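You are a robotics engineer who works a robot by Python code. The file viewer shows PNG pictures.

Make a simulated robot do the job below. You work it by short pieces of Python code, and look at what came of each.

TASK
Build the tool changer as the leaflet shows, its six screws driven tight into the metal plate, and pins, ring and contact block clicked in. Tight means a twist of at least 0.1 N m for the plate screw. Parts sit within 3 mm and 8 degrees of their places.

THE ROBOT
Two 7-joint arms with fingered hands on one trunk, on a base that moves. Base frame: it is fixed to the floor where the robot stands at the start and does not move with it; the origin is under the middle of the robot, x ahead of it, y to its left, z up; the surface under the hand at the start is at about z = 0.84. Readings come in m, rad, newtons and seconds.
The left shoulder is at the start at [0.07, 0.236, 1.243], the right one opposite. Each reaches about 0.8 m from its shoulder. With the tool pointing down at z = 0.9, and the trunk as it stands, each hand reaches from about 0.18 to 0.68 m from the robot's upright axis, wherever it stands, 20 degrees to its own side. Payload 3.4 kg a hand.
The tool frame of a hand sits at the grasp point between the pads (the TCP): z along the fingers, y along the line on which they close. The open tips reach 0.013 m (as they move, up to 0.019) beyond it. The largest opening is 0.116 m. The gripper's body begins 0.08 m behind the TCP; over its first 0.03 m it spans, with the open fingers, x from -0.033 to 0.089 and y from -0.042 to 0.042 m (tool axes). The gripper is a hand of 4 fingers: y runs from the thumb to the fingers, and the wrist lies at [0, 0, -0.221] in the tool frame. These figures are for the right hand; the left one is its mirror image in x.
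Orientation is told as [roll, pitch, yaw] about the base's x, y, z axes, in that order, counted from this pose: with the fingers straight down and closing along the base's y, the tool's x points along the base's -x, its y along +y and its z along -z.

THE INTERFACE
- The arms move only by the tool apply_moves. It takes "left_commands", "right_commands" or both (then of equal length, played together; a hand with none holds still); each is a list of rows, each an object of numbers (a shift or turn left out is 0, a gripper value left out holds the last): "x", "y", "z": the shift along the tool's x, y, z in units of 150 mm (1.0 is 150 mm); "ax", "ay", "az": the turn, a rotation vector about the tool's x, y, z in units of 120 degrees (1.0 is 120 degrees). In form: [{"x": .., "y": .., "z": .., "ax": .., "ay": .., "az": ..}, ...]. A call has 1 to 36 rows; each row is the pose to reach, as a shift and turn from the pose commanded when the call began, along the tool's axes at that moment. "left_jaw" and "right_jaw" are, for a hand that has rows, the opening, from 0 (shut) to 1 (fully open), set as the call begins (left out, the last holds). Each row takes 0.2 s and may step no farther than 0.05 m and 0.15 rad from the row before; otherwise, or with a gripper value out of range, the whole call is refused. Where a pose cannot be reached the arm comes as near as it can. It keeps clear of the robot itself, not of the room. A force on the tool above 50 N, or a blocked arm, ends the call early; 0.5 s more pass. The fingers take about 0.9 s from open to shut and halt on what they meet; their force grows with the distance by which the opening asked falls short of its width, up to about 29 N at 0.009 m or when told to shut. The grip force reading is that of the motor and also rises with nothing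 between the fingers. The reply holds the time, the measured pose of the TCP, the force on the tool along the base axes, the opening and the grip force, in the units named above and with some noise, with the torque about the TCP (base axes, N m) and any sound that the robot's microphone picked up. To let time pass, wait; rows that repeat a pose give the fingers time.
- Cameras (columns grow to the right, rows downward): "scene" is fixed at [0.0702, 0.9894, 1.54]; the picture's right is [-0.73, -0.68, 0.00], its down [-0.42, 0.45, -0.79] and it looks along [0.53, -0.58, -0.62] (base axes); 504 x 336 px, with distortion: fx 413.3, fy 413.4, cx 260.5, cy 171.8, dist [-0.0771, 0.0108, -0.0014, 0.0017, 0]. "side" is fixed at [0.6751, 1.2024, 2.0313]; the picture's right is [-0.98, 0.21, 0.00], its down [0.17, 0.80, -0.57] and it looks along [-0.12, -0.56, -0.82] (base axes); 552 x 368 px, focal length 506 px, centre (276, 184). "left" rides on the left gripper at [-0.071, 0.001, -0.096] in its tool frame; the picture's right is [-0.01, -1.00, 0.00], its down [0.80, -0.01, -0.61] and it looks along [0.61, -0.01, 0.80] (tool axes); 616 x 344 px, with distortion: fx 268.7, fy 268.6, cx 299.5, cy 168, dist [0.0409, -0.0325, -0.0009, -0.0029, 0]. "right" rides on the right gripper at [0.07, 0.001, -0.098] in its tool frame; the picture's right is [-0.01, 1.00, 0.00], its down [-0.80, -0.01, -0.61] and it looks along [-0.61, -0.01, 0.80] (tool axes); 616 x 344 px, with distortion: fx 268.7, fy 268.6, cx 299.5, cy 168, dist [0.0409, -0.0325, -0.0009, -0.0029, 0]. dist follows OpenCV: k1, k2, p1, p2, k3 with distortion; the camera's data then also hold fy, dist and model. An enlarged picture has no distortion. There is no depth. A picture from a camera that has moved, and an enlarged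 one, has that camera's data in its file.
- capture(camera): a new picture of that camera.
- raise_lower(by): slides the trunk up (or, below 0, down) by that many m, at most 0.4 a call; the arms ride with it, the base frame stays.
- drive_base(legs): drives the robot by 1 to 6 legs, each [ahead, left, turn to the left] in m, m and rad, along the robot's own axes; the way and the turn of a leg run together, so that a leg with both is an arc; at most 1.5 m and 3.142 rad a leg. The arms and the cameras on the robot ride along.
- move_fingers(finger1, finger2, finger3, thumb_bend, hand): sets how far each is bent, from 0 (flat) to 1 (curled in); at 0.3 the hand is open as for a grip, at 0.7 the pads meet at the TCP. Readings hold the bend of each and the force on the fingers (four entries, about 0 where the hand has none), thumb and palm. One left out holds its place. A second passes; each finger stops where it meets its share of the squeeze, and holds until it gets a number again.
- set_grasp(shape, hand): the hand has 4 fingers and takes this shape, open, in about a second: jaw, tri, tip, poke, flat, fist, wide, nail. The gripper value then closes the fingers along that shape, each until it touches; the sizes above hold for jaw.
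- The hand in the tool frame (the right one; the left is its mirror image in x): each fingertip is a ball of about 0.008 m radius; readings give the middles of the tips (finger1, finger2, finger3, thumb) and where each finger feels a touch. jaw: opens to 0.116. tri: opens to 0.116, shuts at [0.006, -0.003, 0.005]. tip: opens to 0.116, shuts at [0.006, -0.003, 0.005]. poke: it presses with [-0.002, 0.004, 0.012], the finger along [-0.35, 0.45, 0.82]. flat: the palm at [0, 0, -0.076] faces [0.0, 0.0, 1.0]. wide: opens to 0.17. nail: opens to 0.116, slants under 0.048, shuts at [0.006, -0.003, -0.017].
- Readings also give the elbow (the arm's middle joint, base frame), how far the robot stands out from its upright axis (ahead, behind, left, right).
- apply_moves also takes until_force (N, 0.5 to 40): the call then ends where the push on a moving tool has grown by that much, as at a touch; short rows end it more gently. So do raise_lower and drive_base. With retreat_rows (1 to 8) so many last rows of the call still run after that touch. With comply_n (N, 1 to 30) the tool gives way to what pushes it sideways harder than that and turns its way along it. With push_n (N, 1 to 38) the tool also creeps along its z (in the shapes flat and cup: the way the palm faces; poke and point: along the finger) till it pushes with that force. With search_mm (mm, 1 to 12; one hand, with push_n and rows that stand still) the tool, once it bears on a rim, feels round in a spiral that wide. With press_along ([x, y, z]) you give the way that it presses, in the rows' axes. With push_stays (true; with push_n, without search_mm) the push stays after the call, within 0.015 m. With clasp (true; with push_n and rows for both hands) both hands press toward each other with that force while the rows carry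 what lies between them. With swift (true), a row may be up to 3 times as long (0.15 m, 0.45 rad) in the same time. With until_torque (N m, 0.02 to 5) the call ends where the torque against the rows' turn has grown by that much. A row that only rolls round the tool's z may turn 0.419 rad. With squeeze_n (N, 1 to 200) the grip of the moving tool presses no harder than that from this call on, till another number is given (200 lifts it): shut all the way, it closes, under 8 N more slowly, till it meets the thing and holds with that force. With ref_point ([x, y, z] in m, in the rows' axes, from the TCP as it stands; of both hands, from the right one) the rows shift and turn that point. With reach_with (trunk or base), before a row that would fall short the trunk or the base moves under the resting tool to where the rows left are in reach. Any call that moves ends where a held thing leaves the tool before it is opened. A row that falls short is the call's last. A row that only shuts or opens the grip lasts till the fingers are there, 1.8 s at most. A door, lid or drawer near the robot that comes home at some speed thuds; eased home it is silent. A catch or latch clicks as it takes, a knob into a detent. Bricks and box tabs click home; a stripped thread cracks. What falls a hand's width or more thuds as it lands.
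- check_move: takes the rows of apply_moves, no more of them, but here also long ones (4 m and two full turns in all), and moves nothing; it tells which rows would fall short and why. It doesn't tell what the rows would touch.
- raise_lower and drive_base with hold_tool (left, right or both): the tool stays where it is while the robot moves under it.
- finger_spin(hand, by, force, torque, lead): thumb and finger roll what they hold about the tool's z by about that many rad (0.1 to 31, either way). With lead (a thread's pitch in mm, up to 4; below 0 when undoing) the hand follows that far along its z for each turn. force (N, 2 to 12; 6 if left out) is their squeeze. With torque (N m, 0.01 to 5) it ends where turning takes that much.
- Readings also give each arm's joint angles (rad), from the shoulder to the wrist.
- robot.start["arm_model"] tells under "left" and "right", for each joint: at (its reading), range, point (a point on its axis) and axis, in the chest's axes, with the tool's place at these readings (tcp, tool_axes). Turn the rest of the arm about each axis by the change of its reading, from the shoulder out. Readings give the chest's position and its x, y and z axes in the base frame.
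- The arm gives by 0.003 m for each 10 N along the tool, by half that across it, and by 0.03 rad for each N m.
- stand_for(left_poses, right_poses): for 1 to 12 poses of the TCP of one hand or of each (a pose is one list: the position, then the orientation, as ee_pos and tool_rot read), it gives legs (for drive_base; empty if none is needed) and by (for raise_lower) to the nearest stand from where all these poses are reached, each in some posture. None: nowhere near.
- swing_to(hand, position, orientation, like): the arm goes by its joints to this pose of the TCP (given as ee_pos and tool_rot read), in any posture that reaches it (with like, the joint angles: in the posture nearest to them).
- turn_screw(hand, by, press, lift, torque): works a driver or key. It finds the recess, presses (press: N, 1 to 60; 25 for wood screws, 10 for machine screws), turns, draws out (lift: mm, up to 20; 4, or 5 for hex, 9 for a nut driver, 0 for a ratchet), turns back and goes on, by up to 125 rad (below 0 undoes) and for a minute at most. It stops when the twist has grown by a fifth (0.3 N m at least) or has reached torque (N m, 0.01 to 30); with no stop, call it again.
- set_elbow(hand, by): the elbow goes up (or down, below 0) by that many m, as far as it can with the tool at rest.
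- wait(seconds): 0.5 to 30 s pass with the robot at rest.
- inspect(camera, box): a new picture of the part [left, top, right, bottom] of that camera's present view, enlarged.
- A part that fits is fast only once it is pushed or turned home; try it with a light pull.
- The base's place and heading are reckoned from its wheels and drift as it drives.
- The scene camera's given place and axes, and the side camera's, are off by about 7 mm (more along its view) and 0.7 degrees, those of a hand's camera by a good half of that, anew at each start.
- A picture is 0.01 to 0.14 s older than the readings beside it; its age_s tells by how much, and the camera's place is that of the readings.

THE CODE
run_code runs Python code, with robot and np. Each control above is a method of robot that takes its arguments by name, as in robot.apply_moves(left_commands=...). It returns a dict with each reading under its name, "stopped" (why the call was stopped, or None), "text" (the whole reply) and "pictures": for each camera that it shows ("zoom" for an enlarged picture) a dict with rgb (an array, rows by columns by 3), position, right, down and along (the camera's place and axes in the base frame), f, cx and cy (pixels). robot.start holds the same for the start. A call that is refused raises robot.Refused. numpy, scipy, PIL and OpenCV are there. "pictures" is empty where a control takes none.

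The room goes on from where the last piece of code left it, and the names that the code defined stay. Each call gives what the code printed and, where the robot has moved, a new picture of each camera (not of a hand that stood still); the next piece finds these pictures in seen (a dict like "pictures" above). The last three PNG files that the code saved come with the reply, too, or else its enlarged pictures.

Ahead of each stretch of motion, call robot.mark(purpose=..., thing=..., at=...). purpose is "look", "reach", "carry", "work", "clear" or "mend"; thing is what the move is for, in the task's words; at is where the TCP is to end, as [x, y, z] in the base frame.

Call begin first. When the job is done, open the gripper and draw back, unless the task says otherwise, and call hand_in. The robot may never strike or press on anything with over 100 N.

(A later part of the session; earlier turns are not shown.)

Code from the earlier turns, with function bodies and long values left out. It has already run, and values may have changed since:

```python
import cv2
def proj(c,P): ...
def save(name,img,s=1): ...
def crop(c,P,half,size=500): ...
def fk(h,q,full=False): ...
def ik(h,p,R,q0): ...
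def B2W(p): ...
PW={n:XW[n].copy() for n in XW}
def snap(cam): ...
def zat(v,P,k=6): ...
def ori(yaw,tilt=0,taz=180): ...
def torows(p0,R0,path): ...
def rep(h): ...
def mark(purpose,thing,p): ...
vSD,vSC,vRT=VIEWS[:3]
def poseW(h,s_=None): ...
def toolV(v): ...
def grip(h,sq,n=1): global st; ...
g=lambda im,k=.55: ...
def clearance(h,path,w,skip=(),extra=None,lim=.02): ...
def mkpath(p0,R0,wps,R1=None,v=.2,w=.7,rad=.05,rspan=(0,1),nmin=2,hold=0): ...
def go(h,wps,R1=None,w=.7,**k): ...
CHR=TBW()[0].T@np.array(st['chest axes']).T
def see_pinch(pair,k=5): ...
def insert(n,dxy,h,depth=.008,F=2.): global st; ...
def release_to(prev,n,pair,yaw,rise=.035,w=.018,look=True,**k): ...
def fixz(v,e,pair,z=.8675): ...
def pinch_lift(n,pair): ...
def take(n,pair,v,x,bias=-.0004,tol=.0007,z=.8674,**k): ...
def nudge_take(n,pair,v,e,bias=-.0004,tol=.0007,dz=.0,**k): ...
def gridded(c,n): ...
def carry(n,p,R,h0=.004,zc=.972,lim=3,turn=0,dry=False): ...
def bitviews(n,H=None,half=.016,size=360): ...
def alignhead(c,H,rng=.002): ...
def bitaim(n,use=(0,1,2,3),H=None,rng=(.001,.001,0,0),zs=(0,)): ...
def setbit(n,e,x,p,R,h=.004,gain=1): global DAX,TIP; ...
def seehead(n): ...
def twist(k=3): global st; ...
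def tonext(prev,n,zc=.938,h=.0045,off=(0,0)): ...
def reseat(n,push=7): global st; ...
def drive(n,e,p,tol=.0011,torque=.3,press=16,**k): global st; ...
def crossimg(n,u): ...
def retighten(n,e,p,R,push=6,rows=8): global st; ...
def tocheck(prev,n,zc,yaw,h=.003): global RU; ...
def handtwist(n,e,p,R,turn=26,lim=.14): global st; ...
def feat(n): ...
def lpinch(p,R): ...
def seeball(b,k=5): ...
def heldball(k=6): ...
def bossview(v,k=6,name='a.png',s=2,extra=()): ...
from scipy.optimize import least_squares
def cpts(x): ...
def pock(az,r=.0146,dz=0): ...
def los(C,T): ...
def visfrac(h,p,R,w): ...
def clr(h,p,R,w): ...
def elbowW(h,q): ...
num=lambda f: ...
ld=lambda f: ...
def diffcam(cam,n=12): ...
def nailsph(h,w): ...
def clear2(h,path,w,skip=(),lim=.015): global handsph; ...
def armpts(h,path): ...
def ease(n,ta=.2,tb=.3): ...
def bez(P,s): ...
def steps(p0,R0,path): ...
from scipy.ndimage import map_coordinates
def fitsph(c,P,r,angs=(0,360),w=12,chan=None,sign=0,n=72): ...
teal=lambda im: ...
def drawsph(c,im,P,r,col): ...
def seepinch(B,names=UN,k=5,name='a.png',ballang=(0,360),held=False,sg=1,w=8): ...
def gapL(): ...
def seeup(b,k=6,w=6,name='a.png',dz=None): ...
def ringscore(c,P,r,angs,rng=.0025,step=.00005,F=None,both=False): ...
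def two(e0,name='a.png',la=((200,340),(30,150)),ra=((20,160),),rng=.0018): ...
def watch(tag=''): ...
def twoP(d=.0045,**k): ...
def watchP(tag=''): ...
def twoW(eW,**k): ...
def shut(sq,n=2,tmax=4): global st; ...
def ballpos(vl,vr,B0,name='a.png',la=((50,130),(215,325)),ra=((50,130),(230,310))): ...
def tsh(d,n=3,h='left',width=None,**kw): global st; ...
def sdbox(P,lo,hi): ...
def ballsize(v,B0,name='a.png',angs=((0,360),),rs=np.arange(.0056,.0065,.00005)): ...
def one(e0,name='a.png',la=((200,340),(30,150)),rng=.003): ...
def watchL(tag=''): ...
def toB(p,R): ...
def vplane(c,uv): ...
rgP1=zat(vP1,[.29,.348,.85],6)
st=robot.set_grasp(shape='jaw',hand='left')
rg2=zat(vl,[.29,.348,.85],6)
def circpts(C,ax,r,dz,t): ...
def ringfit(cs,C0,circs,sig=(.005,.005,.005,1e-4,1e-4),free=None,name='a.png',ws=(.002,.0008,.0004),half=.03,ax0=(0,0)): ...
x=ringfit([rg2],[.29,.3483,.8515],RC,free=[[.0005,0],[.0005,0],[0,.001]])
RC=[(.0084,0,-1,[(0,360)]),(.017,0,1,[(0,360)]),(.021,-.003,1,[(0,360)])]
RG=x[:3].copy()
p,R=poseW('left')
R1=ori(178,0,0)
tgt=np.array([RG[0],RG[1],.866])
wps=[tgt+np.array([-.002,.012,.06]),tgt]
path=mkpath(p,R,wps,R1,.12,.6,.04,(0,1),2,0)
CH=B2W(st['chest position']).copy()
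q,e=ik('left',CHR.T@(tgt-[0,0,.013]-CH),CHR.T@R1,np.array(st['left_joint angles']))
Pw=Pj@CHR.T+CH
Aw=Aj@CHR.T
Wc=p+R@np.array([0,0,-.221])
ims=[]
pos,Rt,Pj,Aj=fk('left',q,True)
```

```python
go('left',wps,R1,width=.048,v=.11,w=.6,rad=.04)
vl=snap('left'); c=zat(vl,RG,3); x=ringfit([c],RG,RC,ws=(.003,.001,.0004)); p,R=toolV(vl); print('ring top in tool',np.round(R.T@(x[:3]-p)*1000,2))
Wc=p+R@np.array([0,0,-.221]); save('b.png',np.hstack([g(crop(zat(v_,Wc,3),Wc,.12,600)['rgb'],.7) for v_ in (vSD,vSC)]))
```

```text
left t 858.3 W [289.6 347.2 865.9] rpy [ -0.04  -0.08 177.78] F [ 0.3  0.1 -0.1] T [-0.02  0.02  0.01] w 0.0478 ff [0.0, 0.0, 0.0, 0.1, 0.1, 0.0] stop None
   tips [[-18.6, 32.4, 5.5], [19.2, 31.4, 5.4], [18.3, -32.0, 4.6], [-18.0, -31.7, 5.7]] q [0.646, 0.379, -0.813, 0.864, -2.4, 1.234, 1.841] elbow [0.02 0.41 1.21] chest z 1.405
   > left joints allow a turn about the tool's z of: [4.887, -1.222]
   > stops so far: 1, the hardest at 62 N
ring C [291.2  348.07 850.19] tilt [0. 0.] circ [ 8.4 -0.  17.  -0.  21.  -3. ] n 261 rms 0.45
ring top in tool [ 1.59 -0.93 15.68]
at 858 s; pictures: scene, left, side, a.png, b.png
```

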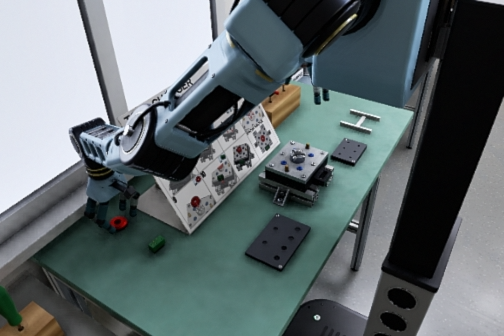

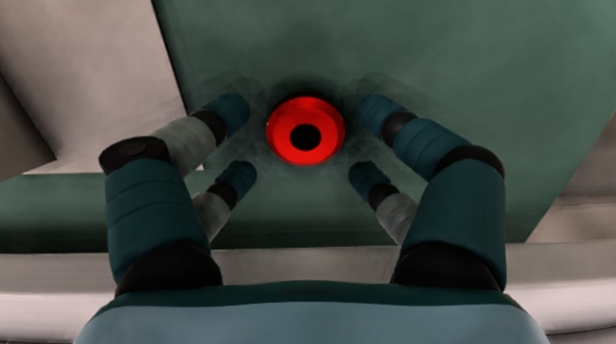

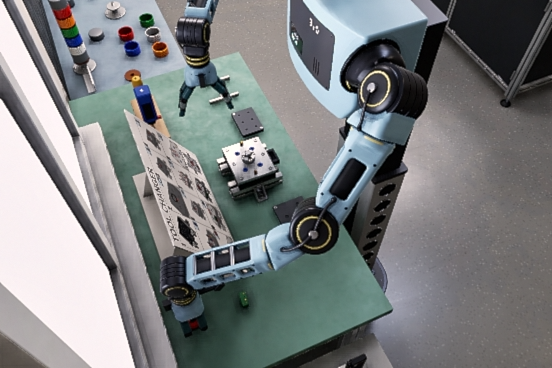

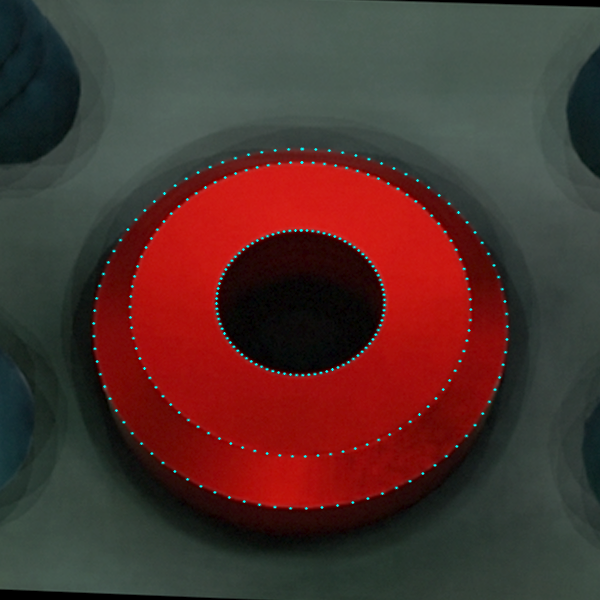

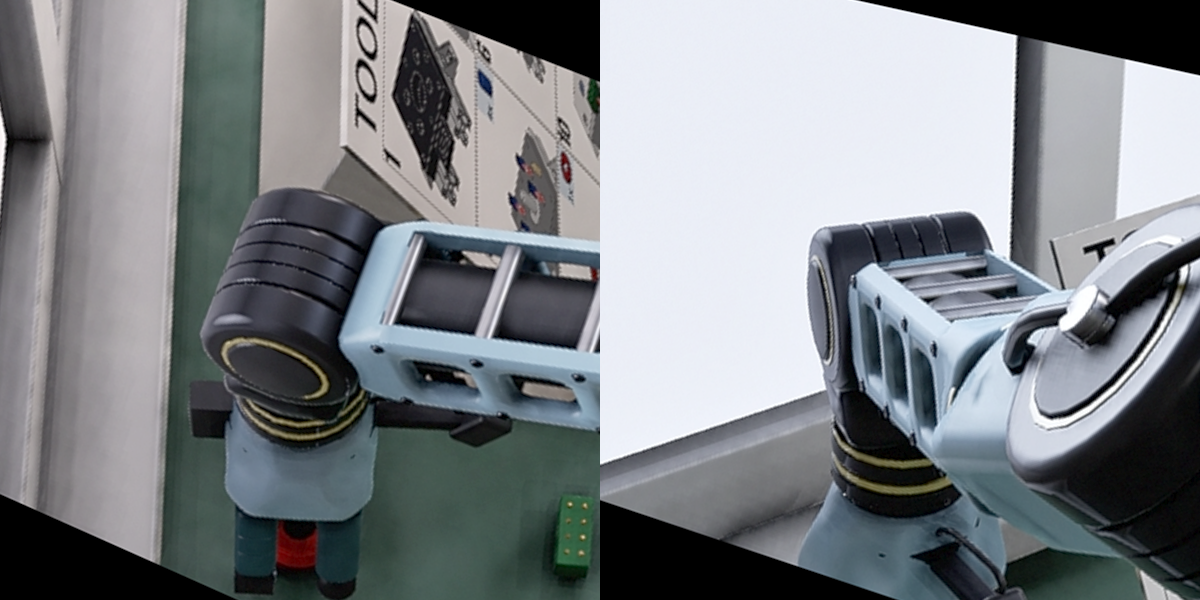

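```python
rows=[dict(x=1.6*a/150,y=-.9*a/150,z=12.7*k/150) for a,k in ((.5,.2),(1,.55),(1,.85),(1,1))]
st=robot.apply_moves(left_commands=rows,left_jaw=.037/.116,until_force=3); rep('left')
vl=snap('left'); c=zat(vl,RG,3); x=ringfit([c],x[:3],RC,ws=(.003,.001,.0004)); p,R=toolV(vl); e=R.T@(x[:3]-p); print('ring top in tool',np.round(e*1000,2))
if abs(e[0])<.0025 and abs(e[1])<.0025 and e[2]<.0036:
    grip('left',25); vl=snap('left'); c=zat(vl,RG,3); x=ringfit([c],x[:3],RC,sig=(.003,.003,.003,.05,.05),name='b.png'); p,R=toolV(vl); print('ring top in tool',np.round(R.T@(x[:3]-p)*1000,2))
```

```text
left t 859.5 W [291.1 347.6 854.1] rpy [ -0.18  -0.12 177.75] F [-0.3  0.3  1. ] T [0. 0. 0.] w 0.037 ff [0.1, 0.1, 0.0, 0.1, 0.0, 0.0] stop None
   tips [[-18.8, 26.1, 5.3], [19.1, 27.7, 4.6], [18.8, -26.6, 5.2], [-19.2, -27.3, 5.0]] q [0.67, 0.335, -0.817, 0.757, -2.398, 1.185, 1.803] elbow [0.02 0.4  1.21] chest z 1.405
   > left joints allow a turn about the tool's z of: [4.887, -1.396]
   > stops so far: 1, the hardest at 62 N
ring C [289.78 347.81 850.26] tilt [ 0. -0.] circ [ 8.4  0.  17.  -0.  21.  -3. ] n 260 rms 0.5
ring top in tool [-1.36 -0.11  3.88]
at 859 s; pictures: scene, left, side, a.png
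```

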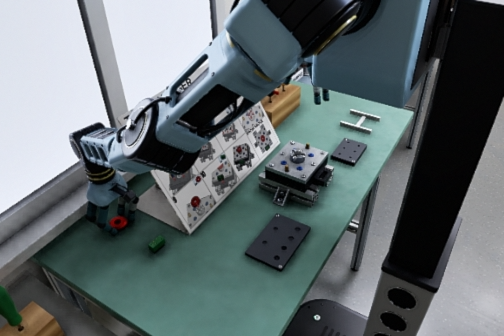

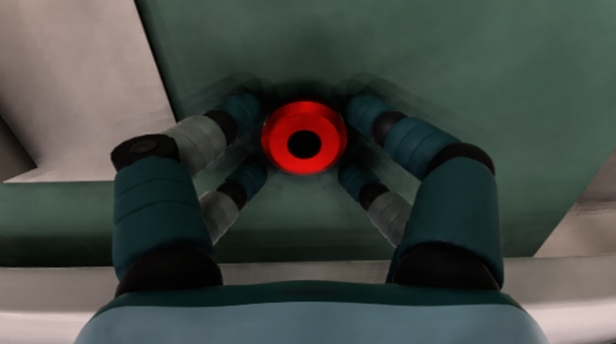

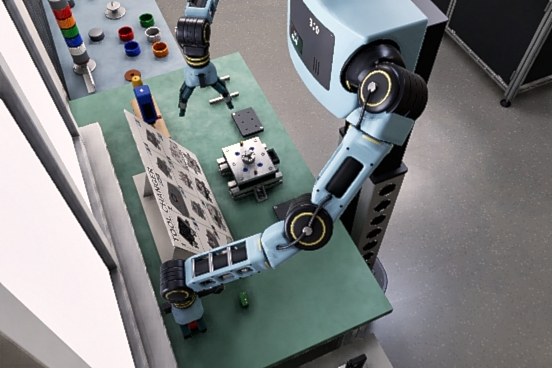

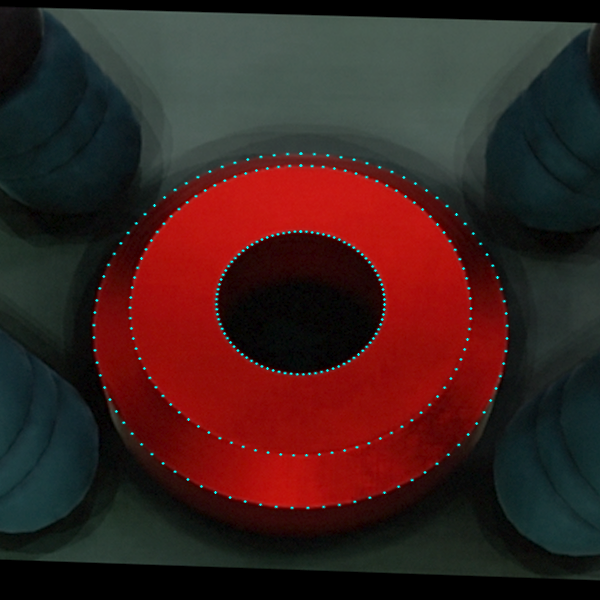

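```python
tsh([-.0008,0,.0013],2)
grip('left',25); vl=snap('left'); c=zat(vl,RG,3); x=ringfit([c],x[:3],RC,sig=(.003,.003,.003,.05,.05),name='b.png'); p,R=toolV(vl); print('ring top in tool',np.round(R.T@(x[:3]-p)*1000,2))
```

```text
left t 860.3 W [291.4 348.9 853.3] rpy [ -0.11   0.06 177.84] F [-0.2  0.8  6.2] T [-0.08 -0.04 -0.01] w 0.0371 ff [2.1, 2.2, 1.9, 0.0, 0.0, 0.0] stop None
   tips [[-18.8, 26.1, 5.3], [19.1, 27.7, 4.6], [18.8, -26.6, 5.2], [-19.2, -27.3, 5.0]] q [0.672, 0.332, -0.817, 0.745, -2.396, 1.178, 1.796] elbow [0.02 0.4  1.21] chest z 1.4056
   > left_touch: [[-0.0195, 0.0276, 0.0134], [0.0181, 0.0289, 0.0137], [0.018, -0.029, 0.0143], -]
   > left joints allow a turn about the tool's z of: [4.887, -1.396]
   > stops so far: 1, the hardest at 62 N
left t 861.6 W [291.9 348.3 854.1] rpy [ -0.19   0.12 177.74] F [ 2.  -0.2  6.7] T [-0.02 -0.04 -0.06] w 0.0226 ff [22.4, 18.7, 17.2, 0.1, 20.0, 0.0] stop None
   tips [[-19.6, 20.7, 3.8], [18.9, 11.9, 1.7], [19.2, -11.0, 2.9], [-18.8, -17.4, 4.2]] q [0.672, 0.333, -0.817, 0.75, -2.396, 1.18, 1.799] elbow [0.02 0.4  1.21] chest z 1.4055
   > left_mean force: [0.83, -0.14, 7.25]
   > left_touch: [[-0.0174, 0.0161, 0.0054], [0.0138, 0.0116, 0.0096], [0.015, -0.0117, 0.0097], [-0.0164, -0.0135, 0.0054]]
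   > right_mean force: [0.36, -0.2, -0.01]
   > stops so far: 1, the hardest at 62 N
ring C [289.91 347.65 850.15] tilt [-0.04 -0.19] circ [ 8.4  0.  17.  -0.  21.  -3. ] n 213 rms 0.54
ring top in tool [-1.97  0.71  3.97]
at 862 s; pictures: scene, left, side, b.png
```

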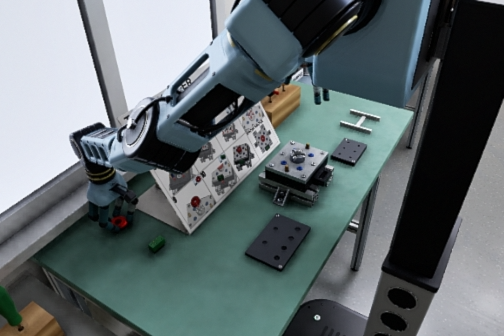

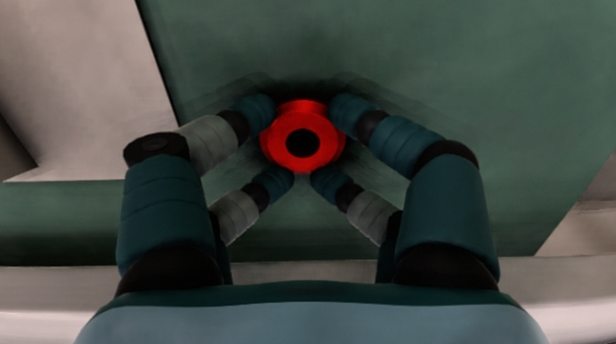

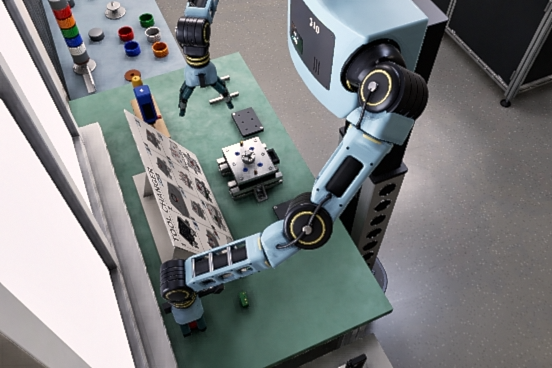

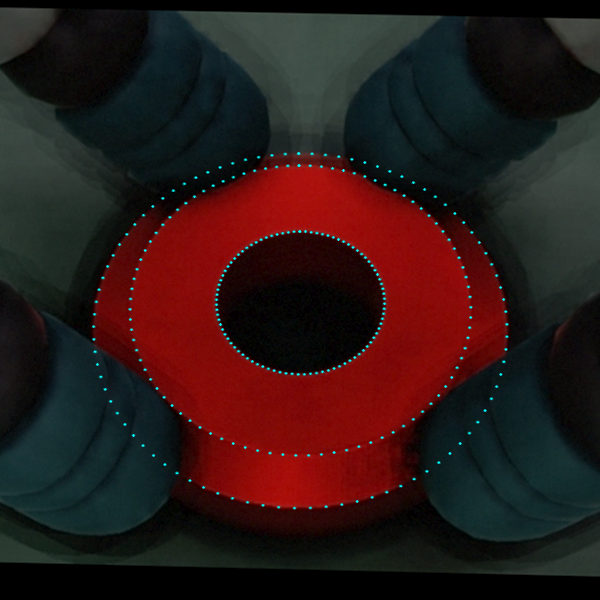

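```python
p,R=poseW('left'); mark('carry','red ring',p+np.array([0,0,.005]))
tsh([0,0,-.006],4)
vl=snap('left'); c=zat(vl,x[:3],3); x=ringfit([c],x[:3]+[0,0,.002],RC,sig=(.003,.003,.003,.1,.1),name='b.png',ws=(.003,.0015,.0006,.0004)); p,R=toolV(vl); print('ring top in tool',np.round(R.T@(x[:3]-p)*1000,2))
save('a.png',np.hstack([g(crop(zat(v_,x[:3],6),x[:3],.04,600)['rgb'],.6) for v_ in (vSD,vSC)]))
```

```text
left t 862.8 W [291.2 350.6 856.8] rpy [ -0.15  -0.05 177.77] F [1.  0.9 0.2] T [ 0.    0.02 -0.03] w 0.0211 ff [19.8, 15.4, 16.6, 0.0, 19.0, 0.0] stop None
   tips [[-19.7, 16.8, 3.0], [18.3, 8.1, 0.9], [18.8, -8.4, 1.2], [-19.5, -16.2, 2.5]] q [0.661, 0.351, -0.817, 0.789, -2.396, 1.199, 1.812] elbow [0.02 0.41 1.21] chest z 1.4053
   > left_touch: [[-0.0157, 0.0159, 0.0093], [0.0146, 0.0084, 0.01], [0.0143, -0.0079, 0.0103], [-0.0161, -0.015, 0.0099]]
   > left joints allow a turn about the tool's z of: [4.887, -1.396]
   > stops so far: 1, the hardest at 62 N
ring C [282.32 349.88 860.3 ] tilt [9.61 6.8 ] circ [ 8.4  0.  17.   0.  21.  -3. ] n 96 rms 0.96
ring top in tool [-8.86  1.05 -3.48]
at 863 s; pictures: scene, left, side, b.png, a.png
```

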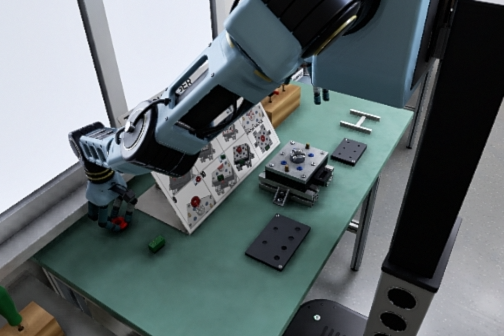

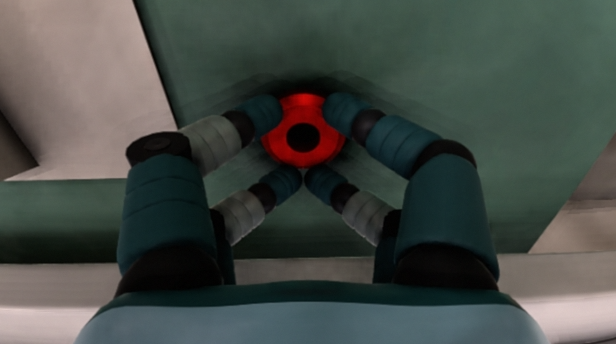

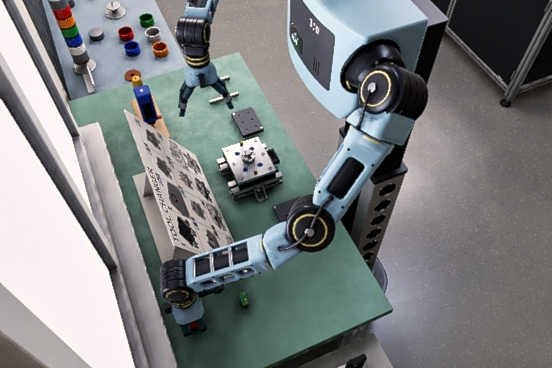

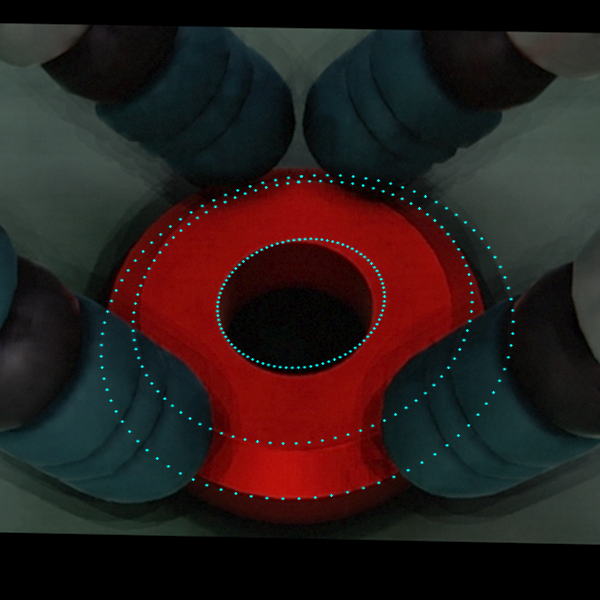

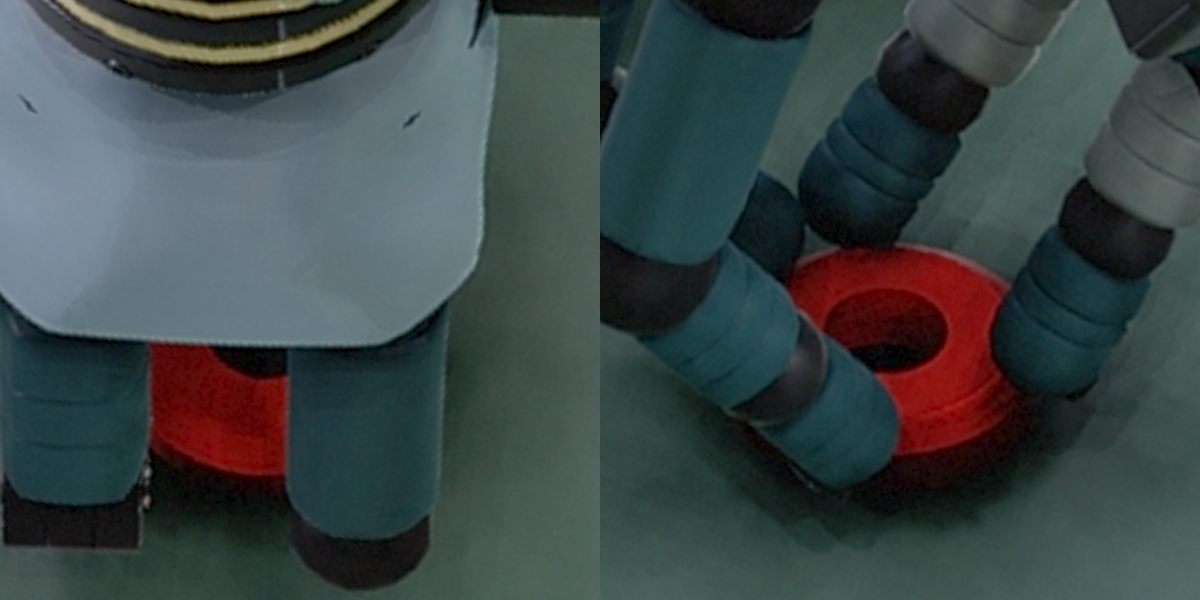

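```python
vl=snap('left'); c=zat(vl,RG,3); RC2=[(.0084,0,-1,[(0,360)]),(.021,-.003,1,[(70,130),(230,290)])]
for C0 in ([.2899,.3492,.8503],[.289,.350,.852]):
    x=ringfit([c],C0,RC2,sig=(.003,.003,.003,.03,.03),name='b.png',ws=(.002,.001,.0005)); p,R=toolV(vl); print('ring top in tool',np.round(R.T@(x[:3]-p)*1000,2))
```

```text
ring C [287.22 350.31 850.84] tilt [-0.5  -0.33] circ [ 8.4  0.  21.  -3. ] n 109 rms 0.26
ring top in tool [-3.97  0.46  5.98]
ring C [287.21 350.31 850.86] tilt [-0.46 -0.26] circ [ 8.4  0.  21.  -3. ] n 109 rms 0.26
ring top in tool [-3.98  0.46  5.96]
at 863 s; pictures: b.png
```

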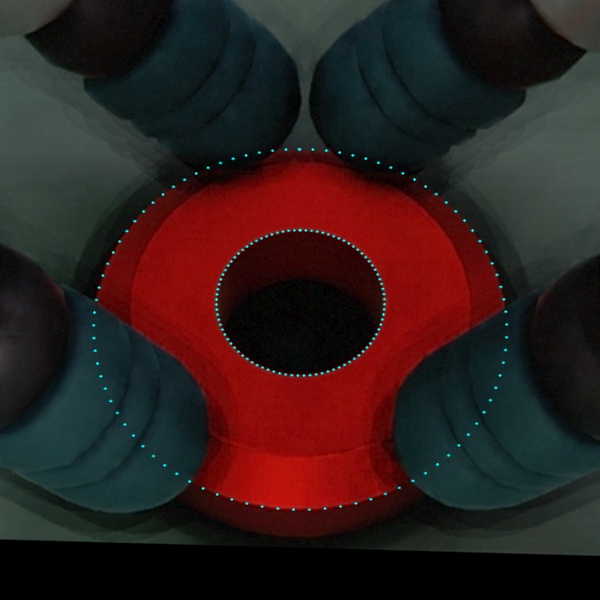

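```python
p,R=poseW('left'); mark('mend','red ring',p+np.array([-.0035,0,-.0033]))
tsh([0,0,.0008],2)
rows=[dict(x=-3.4*a/150,y=.4*a/150,z=2.3*k/150) for a,k in ((0,0),(.5,.2),(1,.7),(1,1),(1,1))]
st=robot.apply_moves(left_commands=rows,left_jaw=.037/.116); rep('left')
vl=snap('left'); c=zat(vl,RG,3); x=ringfit([c],x[:3],RC,ws=(.003,.001,.0004)); p,R=toolV(vl); e=R.T@(x[:3]-p); print('ring top in tool',np.round(e*1000,2))
```

```text
left t 863.3 W [291.4 350.3 857. ] rpy [ -0.16  -0.03 177.76] F [ 0.2 -0.2 -0.7] T [ 0.02 -0.   -0.02] w 0.0208 ff [17.4, 11.8, 16.5, 0.0, 16.6, 0.0] stop None
   tips [[-18.8, 16.8, 4.0], [18.3, 8.1, 0.9], [18.8, -8.2, -0.2], [-19.5, -16.2, 2.5]] q [0.661, 0.351, -0.817, 0.789, -2.396, 1.199, 1.812] elbow [0.02 0.41 1.21] chest z 1.4054
   > left_touch: [[-0.0164, 0.0159, 0.0107], [0.0147, 0.008, 0.01], [0.0138, -0.0078, 0.0098], [-0.0161, -0.0152, 0.0107]]
   > left joints allow a turn about the tool's z of: [4.887, -1.396]
   > stops so far: 1, the hardest at 62 N
left t 865.1 W [288.  348.4 855.5] rpy [ -0.06   0.14 177.78] F [0.2 0.2 0. ] T [ 0.03 -0.02 -0.03] w 0.0368 ff [0.0, 0.0, 0.1, 0.0, 0.0, 0.0] stop None
   tips [[-19.4, 27.0, 5.0], [19.0, 27.3, 5.4], [18.8, -27.2, 5.7], [-18.4, -26.9, 4.9]] q [0.651, 0.356, -0.819, 0.805, -2.398, 1.197, 1.82] elbow [0.02 0.41 1.21] chest z 1.4054
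   > left joints allow a turn about the tool's z of: [4.887, -1.396]
   > stops so far: 1, the hardest at 62 N
ring C [287.76 349.53 850.46] tilt [-0.  0.] circ [ 8.4 -0.  17.  -0.  21.  -3. ] n 260 rms 0.47
ring top in tool [-0.28 -1.15  5.08]
at 865 s; pictures: scene, left, side, a.png
```

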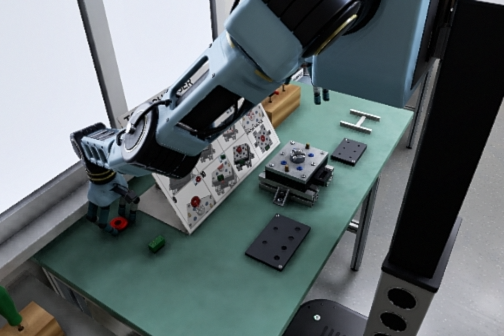

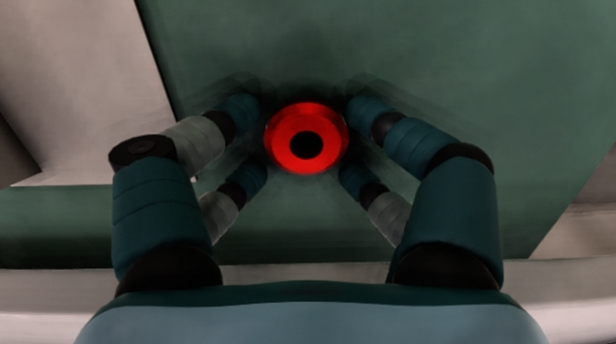

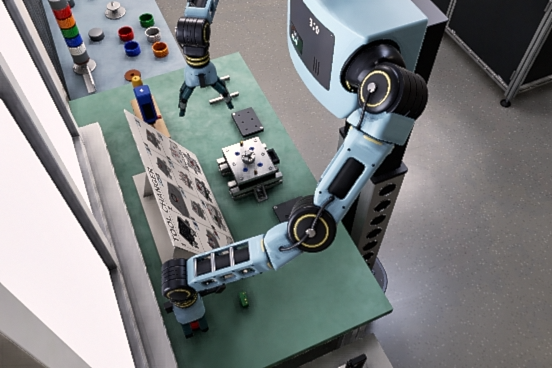

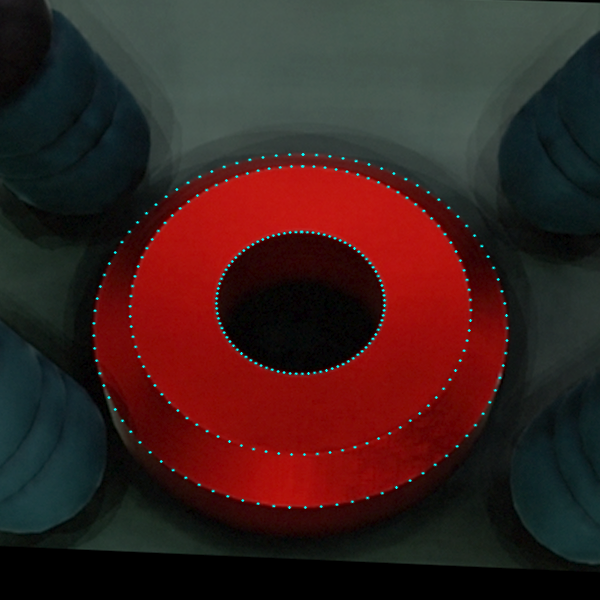

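```python
p,R=poseW('left'); mark('reach','red ring',p+np.array([0,0,-.0015]))
tsh([-.0002,-.0009,.0013],2)
st=robot.apply_moves(left_commands=[dict(x=0.)]*4,left_jaw=0,squeeze_n=8,push_n=3); rep('left'); print(st['left_finger_force'])
vl=snap('left'); c=zat(vl,RG,3); x=ringfit([c],x[:3],RC2,sig=(.003,.003,.003,.03,.03),ws=(.002,.001,.0004)); p,R=toolV(vl); e=R.T@(x[:3]-p); print('ring top in tool',np.round(e*1000,2))
```

```text
left t 865.7 W [288.2 349.8 855.4] rpy [ -0.08  -0.06 177.77] F [0.2 0.3 0.7] T [ 0.02 -0.03 -0.03] w 0.0368 ff [0.0, 0.0, 0.0, 0.1, 0.0, 0.0] stop None
   tips [[-19.4, 27.0, 5.0], [19.0, 27.3, 5.4], [18.8, -27.2, 5.7], [-18.4, -26.9, 4.9]] q [0.653, 0.354, -0.819, 0.796, -2.396, 1.192, 1.815] elbow [0.02 0.41 1.21] chest z 1.4054
   > left joints allow a turn about the tool's z of: [4.887, -1.396]
   > stops so far: 1, the hardest at 62 N
left t 867.4 W [288.3 349.6 855. ] rpy [ -0.08  -0.01 177.73] F [0.3 0.1 2.1] T [ 0.03 -0.01 -0.04] w 0.0234 ff [6.9, 6.4, 6.0, 0.1, 7.1, 0.1] stop None
   tips [[-18.9, 19.8, 3.6], [18.8, 18.6, 4.4], [19.3, -16.4, 4.2], [-18.8, -18.0, 3.8]] q [0.654, 0.353, -0.819, 0.789, -2.396, 1.189, 1.812] elbow [0.02 0.41 1.21] chest z 1.4052
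   > left_mean force: [0.17, -0.06, 2.35]
   > left_touch: [[-0.0154, 0.0162, 0.0059], [0.0145, 0.0135, 0.0056], [0.0143, -0.0135, 0.0063], [-0.0161, -0.0144, 0.0055]]
   > right_mean force: [-0.17, 0.15, -0.02]
   > left joints allow a turn about the tool's z of: [4.887, -1.396]
   > stops so far: 1, the hardest at 62 N
8.2
ring C [288.02 348.95 851.51] tilt [0.14 0.16] circ [ 8.4  0.  21.  -3. ] n 114 rms 0.36
ring top in tool [-0.28  0.7   3.45]
at 867 s; pictures: scene, left, side, a.png
```

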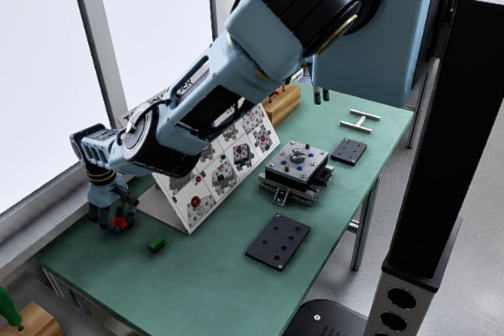

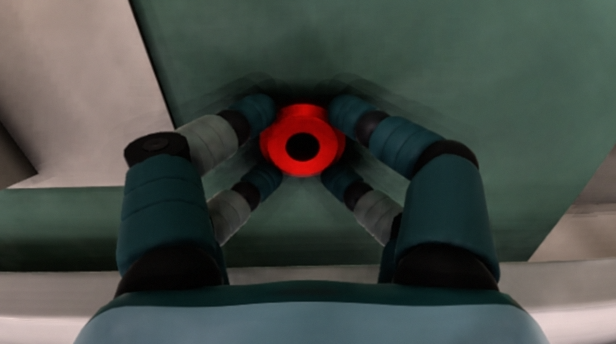

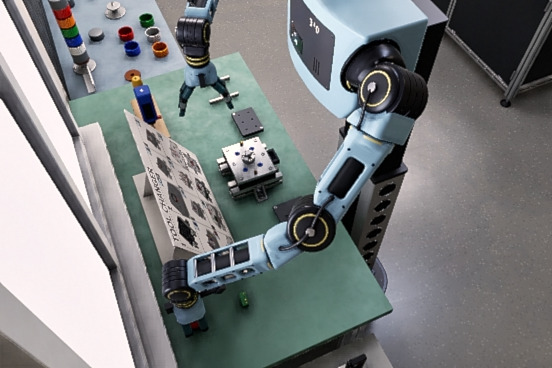

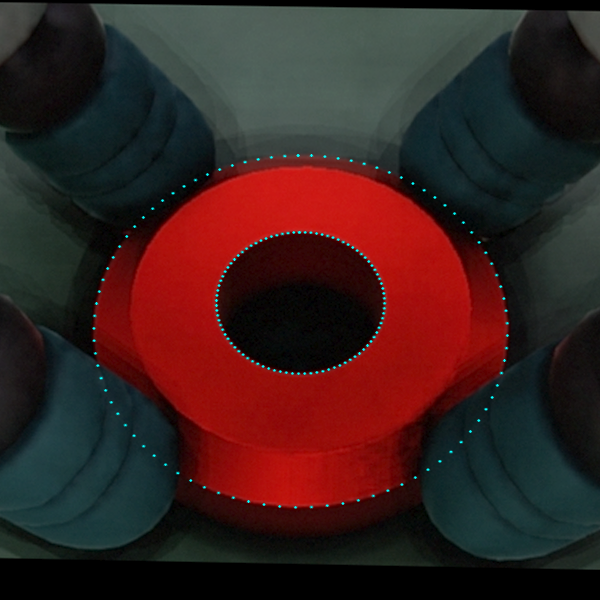

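```python
def ringin(name='a.png',e0=None):
    global ER
    vl=snap('left'); p,R=toolV(vl); C0=p+R@(ER if e0 is None else np.array(e0)); c=zat(vl,C0,3)
    x=ringfit([c],C0,RC2,sig=(.003,.003,.003,.05,.05),ws=(.002,.001,.0004),name=name); ER=R.T@(x[:3]-p); ax=R.T@np.array([x[3],x[4],1.]); print('ring top in tool',np.round(ER*1000,2),'axis',np.round(np.degrees(ax[:2]),2)); return x
ER=e.copy()
p,R=poseW('left'); mark('carry','red ring',p+np.array([0,0,.01]))
tsh([0,0,-.010],4); x=ringin()
```

```text
left t 868.6 W [288.3 350.5 863.5] rpy [ -0.16   0.11 177.78] F [ 0.5 -0.  -0.4] T [ 0.03 -0.01 -0.01] w 0.0194 ff [2.8, 2.0, 2.5, 0.1, 1.6, 0.0] stop None
   tips [[-19.7, 15.0, 3.7], [19.1, 13.5, 3.4], [19.2, -14.3, 2.8], [-18.6, -14.9, 3.0]] q [0.644, 0.382, -0.817, 0.857, -2.395, 1.223, 1.836] elbow [0.02 0.42 1.21] chest z 1.4052
   > left_touch: [[-0.0142, 0.016, 0.012], [0.0138, 0.0139, 0.0121], [0.0133, -0.0141, 0.0121], [-0.0145, -0.0147, 0.012]]
   > left joints allow a turn about the tool's z of: [4.887, -1.222]
   > stops so far: 1, the hardest at 62 N
ring C [287.95 350.38 855.  ] tilt [-0.15  0.04] circ [ 8.4  0.  21.  -3. ] n 108 rms 0.34
ring top in tool [-0.33  0.15  8.51] axis [-0.05 -0.2 ]
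at 869 s; pictures: scene, left, side, a.png
```

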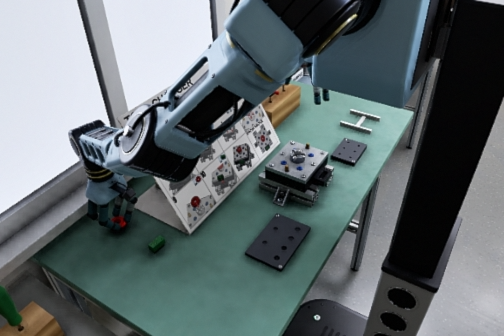

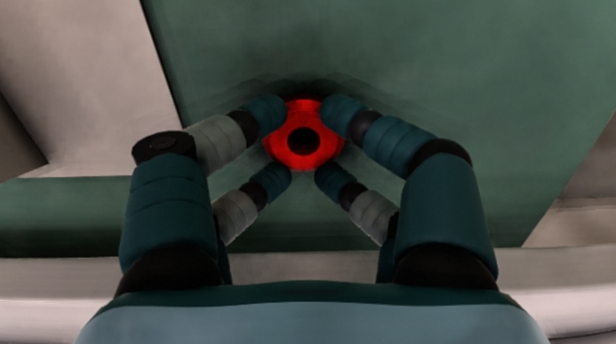

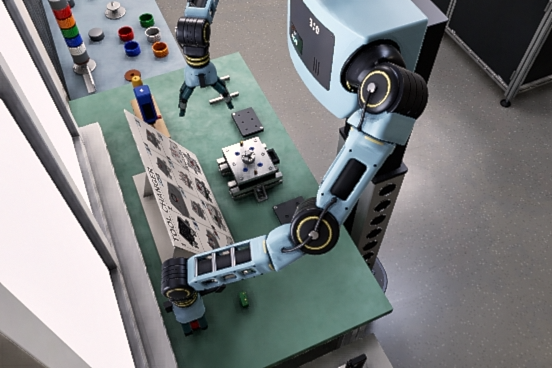

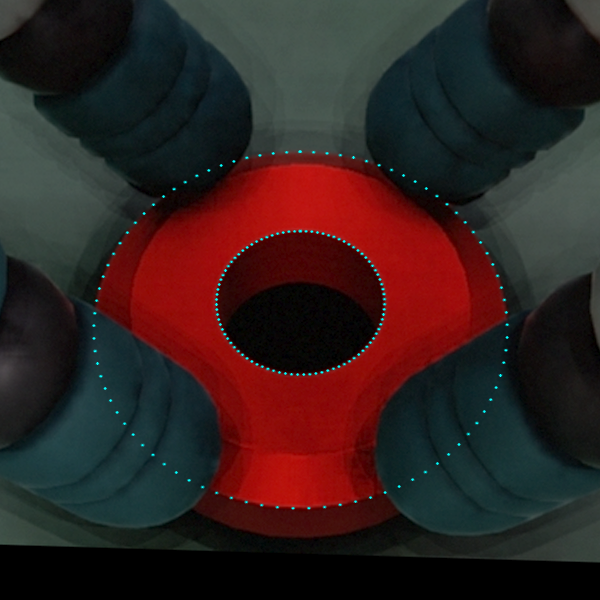

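```python
p,R=poseW('left'); mark('mend','red ring',p+np.array([0,0,-.004]))
st=robot.apply_moves(left_commands=[dict(z=b/150) for b in (1.5,3.2,4.2,4.4)],until_force=1.5); rep('left')
st=robot.apply_moves(left_commands=[dict(z=b/150) for b in (0,-3,-7,-9)],left_jaw=.045/.116); rep('left')
st=robot.set_grasp(shape='nail',hand='left'); rep('left')
vl=snap('left'); c=zat(vl,RG,3); x=ringfit([c],[.288,.3503,.851],RC,ws=(.003,.001,.0004)); p,R=toolV(vl); e=R.T@(x[:3]-p); print('ring top in tool',np.round(e*1000,2))
```

```text
left t 869.6 W [288.6 348.9 859. ] rpy [ -0.12  -0.15 177.8 ] F [0.1 0.8 0.2] T [ 0.    0.01 -0.01] w 0.0193 ff [3.0, 2.1, 2.6, 0.1, 1.7, 0.0] stop None
   tips [[-19.7, 15.0, 3.7], [19.1, 13.5, 3.4], [19.2, -14.3, 2.8], [-18.6, -14.9, 3.0]] q [0.651, 0.365, -0.819, 0.822, -2.395, 1.21, 1.826] elbow [0.02 0.41 1.21] chest z 1.4052
   > left_touch: [[-0.0142, 0.0165, 0.012], [0.0143, 0.0138, 0.0122], [0.0142, -0.015, 0.0125], [-0.0146, -0.0152, 0.012]]
   > left joints allow a turn about the tool's z of: [4.887, -1.396]
   > stops so far: 1, the hardest at 62 N
left t 871.4 W [287.3 350.  867.5] rpy [ -0.19   0.06 177.81] F [-0.2  0.7 -0.7] T [-0.   -0.02  0.01] w 0.045 ff [0.1, 0.0, 0.0, 0.0, 0.0, 0.0] stop None
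   tips [[-18.6, 31.1, 4.2], [19.7, 29.9, 4.3], [18.9, -29.7, 4.4], [-19.4, -31.0, 3.7]] q [0.639, 0.393, -0.817, 0.887, -2.393, 1.237, 1.847] elbow [0.01 0.42 1.21] chest z 1.4052
   > left joints allow a turn about the tool's z of: [4.887, -1.222]
   > stops so far: 1, the hardest at 62 N
left t 872.3 W [287.4 349.9 867.4] rpy [ -0.18   0.05 177.83] F [ 0.4 -0.2  0.6] T [ 0.01  0.03 -0.02] w 0.116 ff [0.0, 0.1, 0.1, 0.0, 0.0, 0.0] stop None
   tips [[-19.1, 65.3, 5.1], [18.4, 64.8, 4.9], [19.3, -63.9, 5.1], [-18.9, -65.7, 4.7]] q [0.639, 0.394, -0.817, 0.887, -2.393, 1.237, 1.847] elbow [0.01 0.42 1.21] chest z 1.4052
   > stops so far: 1, the hardest at 62 N
ring C [288.89 349.3  850.51] tilt [-0.  0.] circ [ 8.4 -0.  17.  -0.  21.  -3. ] n 261 rms 0.47
ring top in tool [ 1.5   0.64 16.92]
at 872 s; pictures: scene, left, side, a.png
```

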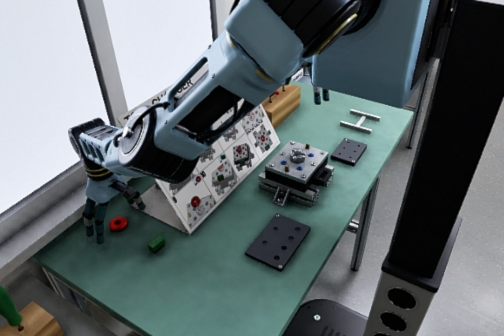

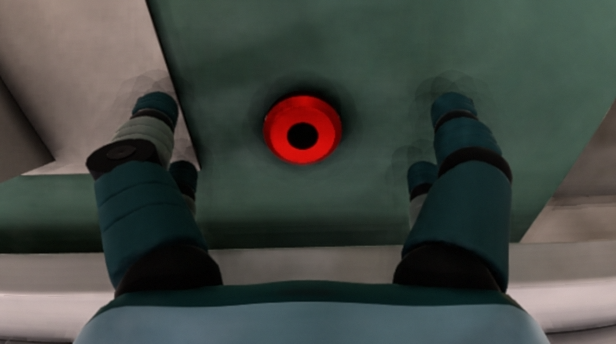

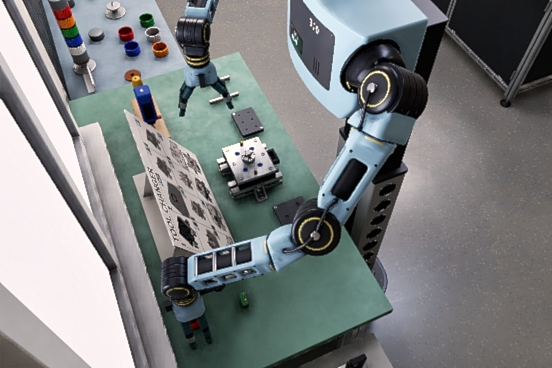

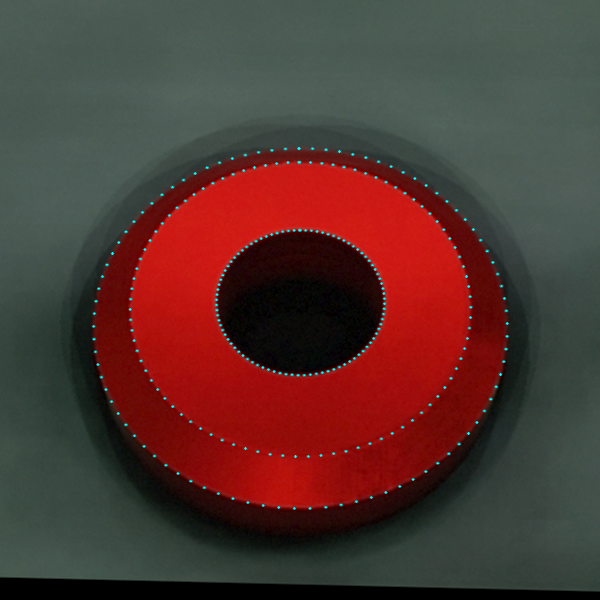

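```python
mark('reach','red ring',[.2889,.3493,.834])
rows=[dict(x=1.2*a/150,y=.6*a/150,z=k/150) for a,k in ((.2,0),(.5,1),(.8,4),(1,11),(1,20),(1,27),(1,30.5),(1,31.5))]
print(robot.check_move(left_commands=rows+[dict(z=37/150)])['text'].split('\n')[0])
st=robot.apply_moves(left_commands=rows,left_jaw=.037/.116,until_force=3); rep('left')
vl=snap('left'); c=zat(vl,RG,3); x=ringfit([c],x[:3],RC2,ws=(.003,.001,.0004)); p,R=toolV(vl); e=R.T@(x[:3]-p); print('ring top in tool',np.round(e*1000,2))
Wc=p+R@np.array([0,0,-.221]); save('b.png',np.hstack([g(crop(zat(v_,Wc,3),Wc,.12,600)['rgb'],.7) for v_ in (vSD,vSC)]))
```

```text
every row is in reach
left t 875.8 W [288.4 348.7 835.8] rpy [ -0.1   -0.01 177.84] F [ 0.1 -0.2  0.3] T [-0.02 -0.01  0.05] w 0.0372 ff [0.1, 0.1, 0.1, 0.1, 0.1, 0.1] stop None
   tips [[-19.0, 24.5, -17.5], [19.2, 25.0, -17.2], [19.0, -25.9, -16.0], [-19.5, -25.0, -16.6]] q [0.686, 0.288, -0.829, 0.634, -2.389, 1.115, 1.761] elbow [0.02 0.39 1.21] chest z 1.4052
   > left joints allow a turn about the tool's z of: [4.887, -1.396]
   > stops so far: 1, the hardest at 62 N
ring C [288.09 349.01 850.22] tilt [-0. -0.] circ [ 8.4  0.  21.  -3. ] n 120 rms 0.32
ring top in tool [ -0.32  -0.35 -14.45]
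at 876 s; pictures: scene, left, side, a.png, b.png
```

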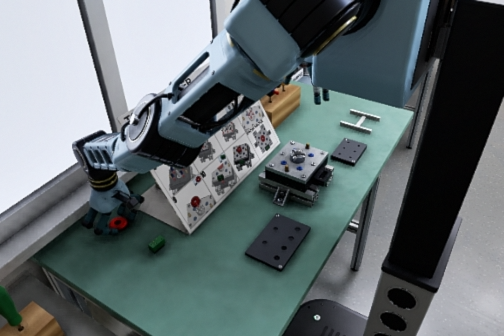

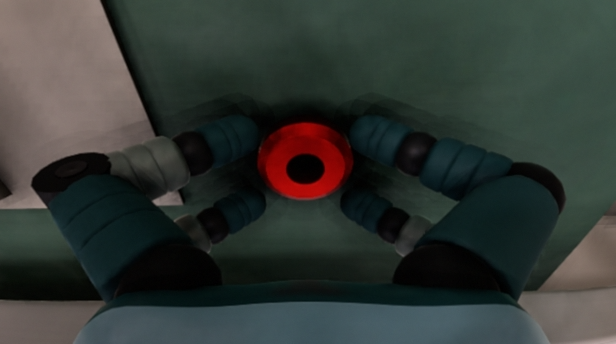

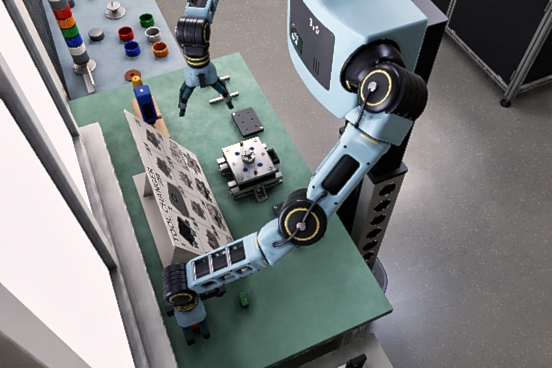

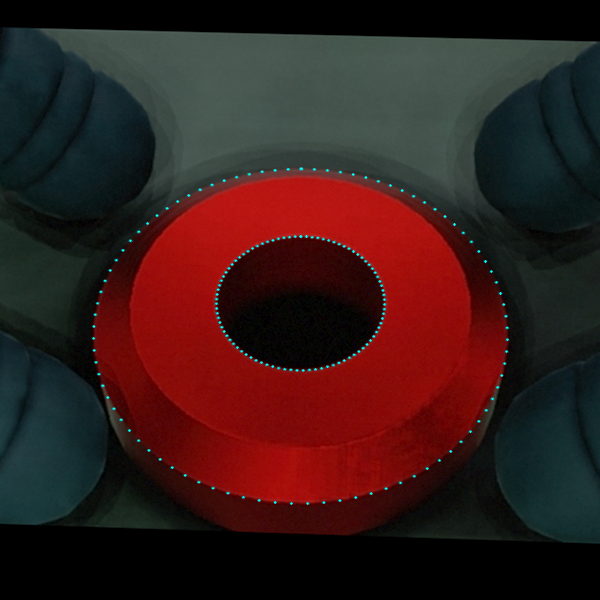

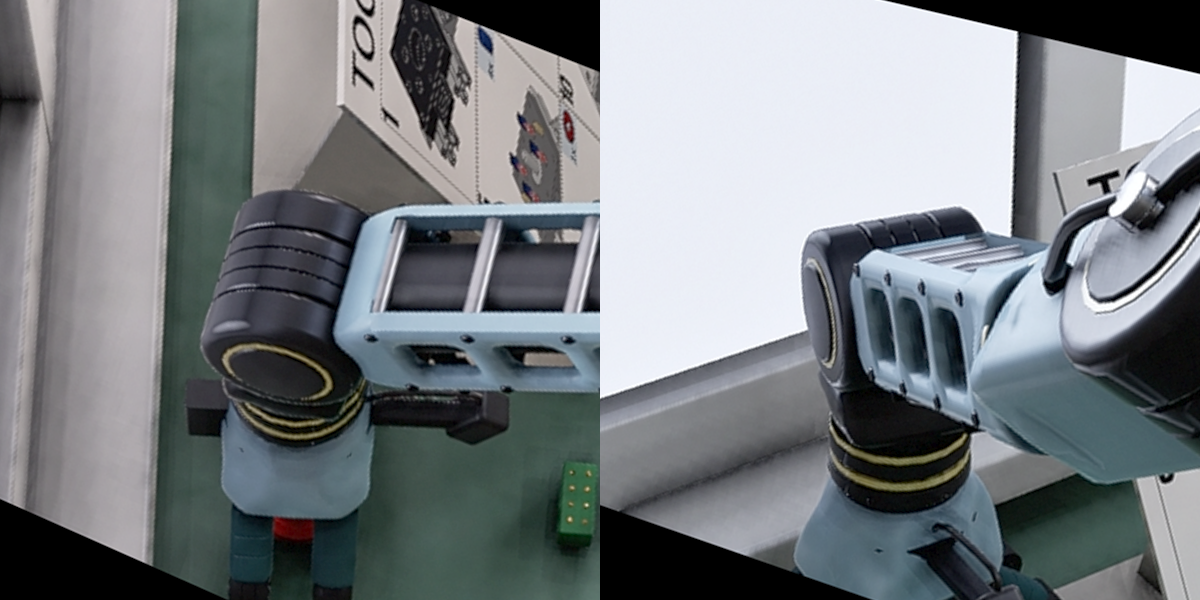

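```python
tsh([-.0002,-.0002,.0031],3)
st=robot.apply_moves(left_commands=[dict(x=0.)]*5,left_jaw=0,squeeze_n=12,push_n=3); rep('left'); print(st['left_finger_force'])
x=ringin(e0=[0,0,-.0175])
```

```text
left t 876.8 W [288.5 348.4 833.6] rpy [ -0.08  -0.05 177.82] F [-0.3  0.3  1.2] T [ 0.01 -0.    0.01] w 0.0367 ff [0.0, 0.0, 0.3, 0.1, 0.8, 0.0] stop None
   tips [[-19.0, 24.5, -17.5], [19.2, 25.0, -17.2], [19.0, -25.9, -16.0], [-19.5, -25.0, -16.6]] q [0.691, 0.276, -0.829, 0.606, -2.388, 1.1, 1.751] elbow [0.03 0.39 1.21] chest z 1.4052
   > left_touch: [-, -, [0.0193, -0.0244, -0.0066], [-0.0205, -0.0235, -0.007]]
   > left joints allow a turn about the tool's z of: [4.712, -1.396]
   > stops so far: 1, the hardest at 62 N
left t 879.6 W [289.2 349.3 831.6] rpy [ -0.15  -0.05 177.82] F [-0.1  0.2  3.3] T [-0.03  0.01 -0.  ] w 0.0217 ff [8.8, 9.0, 8.2, 0.0, 9.0, 0.0] stop None
   tips [[-19.7, 17.8, -18.4], [19.1, 17.3, -19.6], [19.5, -17.5, -17.9], [-19.0, -17.6, -17.8]] q [0.698, 0.265, -0.829, 0.578, -2.386, 1.089, 1.74] elbow [0.03 0.38 1.21] chest z 1.4052
   > left_mean force: [-0.07, -0.11, 3.1]
   > left_touch: [[-0.0149, 0.0135, -0.0152], [0.0149, 0.0141, -0.017], [0.015, -0.0147, -0.0164], [-0.0151, -0.014, -0.017]]
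   > right_mean force: [0.23, -0.15, 0.02]
   > left joints allow a turn about the tool's z of: [4.712, -1.396]
   > stops so far: 1, the hardest at 62 N
12.1
ring C [289.51 348.96 851.01] tilt [-0.05 -0.  ] circ [ 8.4  0.  21.  -3. ] n 114 rms 0.36
ring top in tool [  0.34   0.24 -19.4 ] axis [-0.1  -0.14]
at 880 s; pictures: scene, left, side, a.png
```

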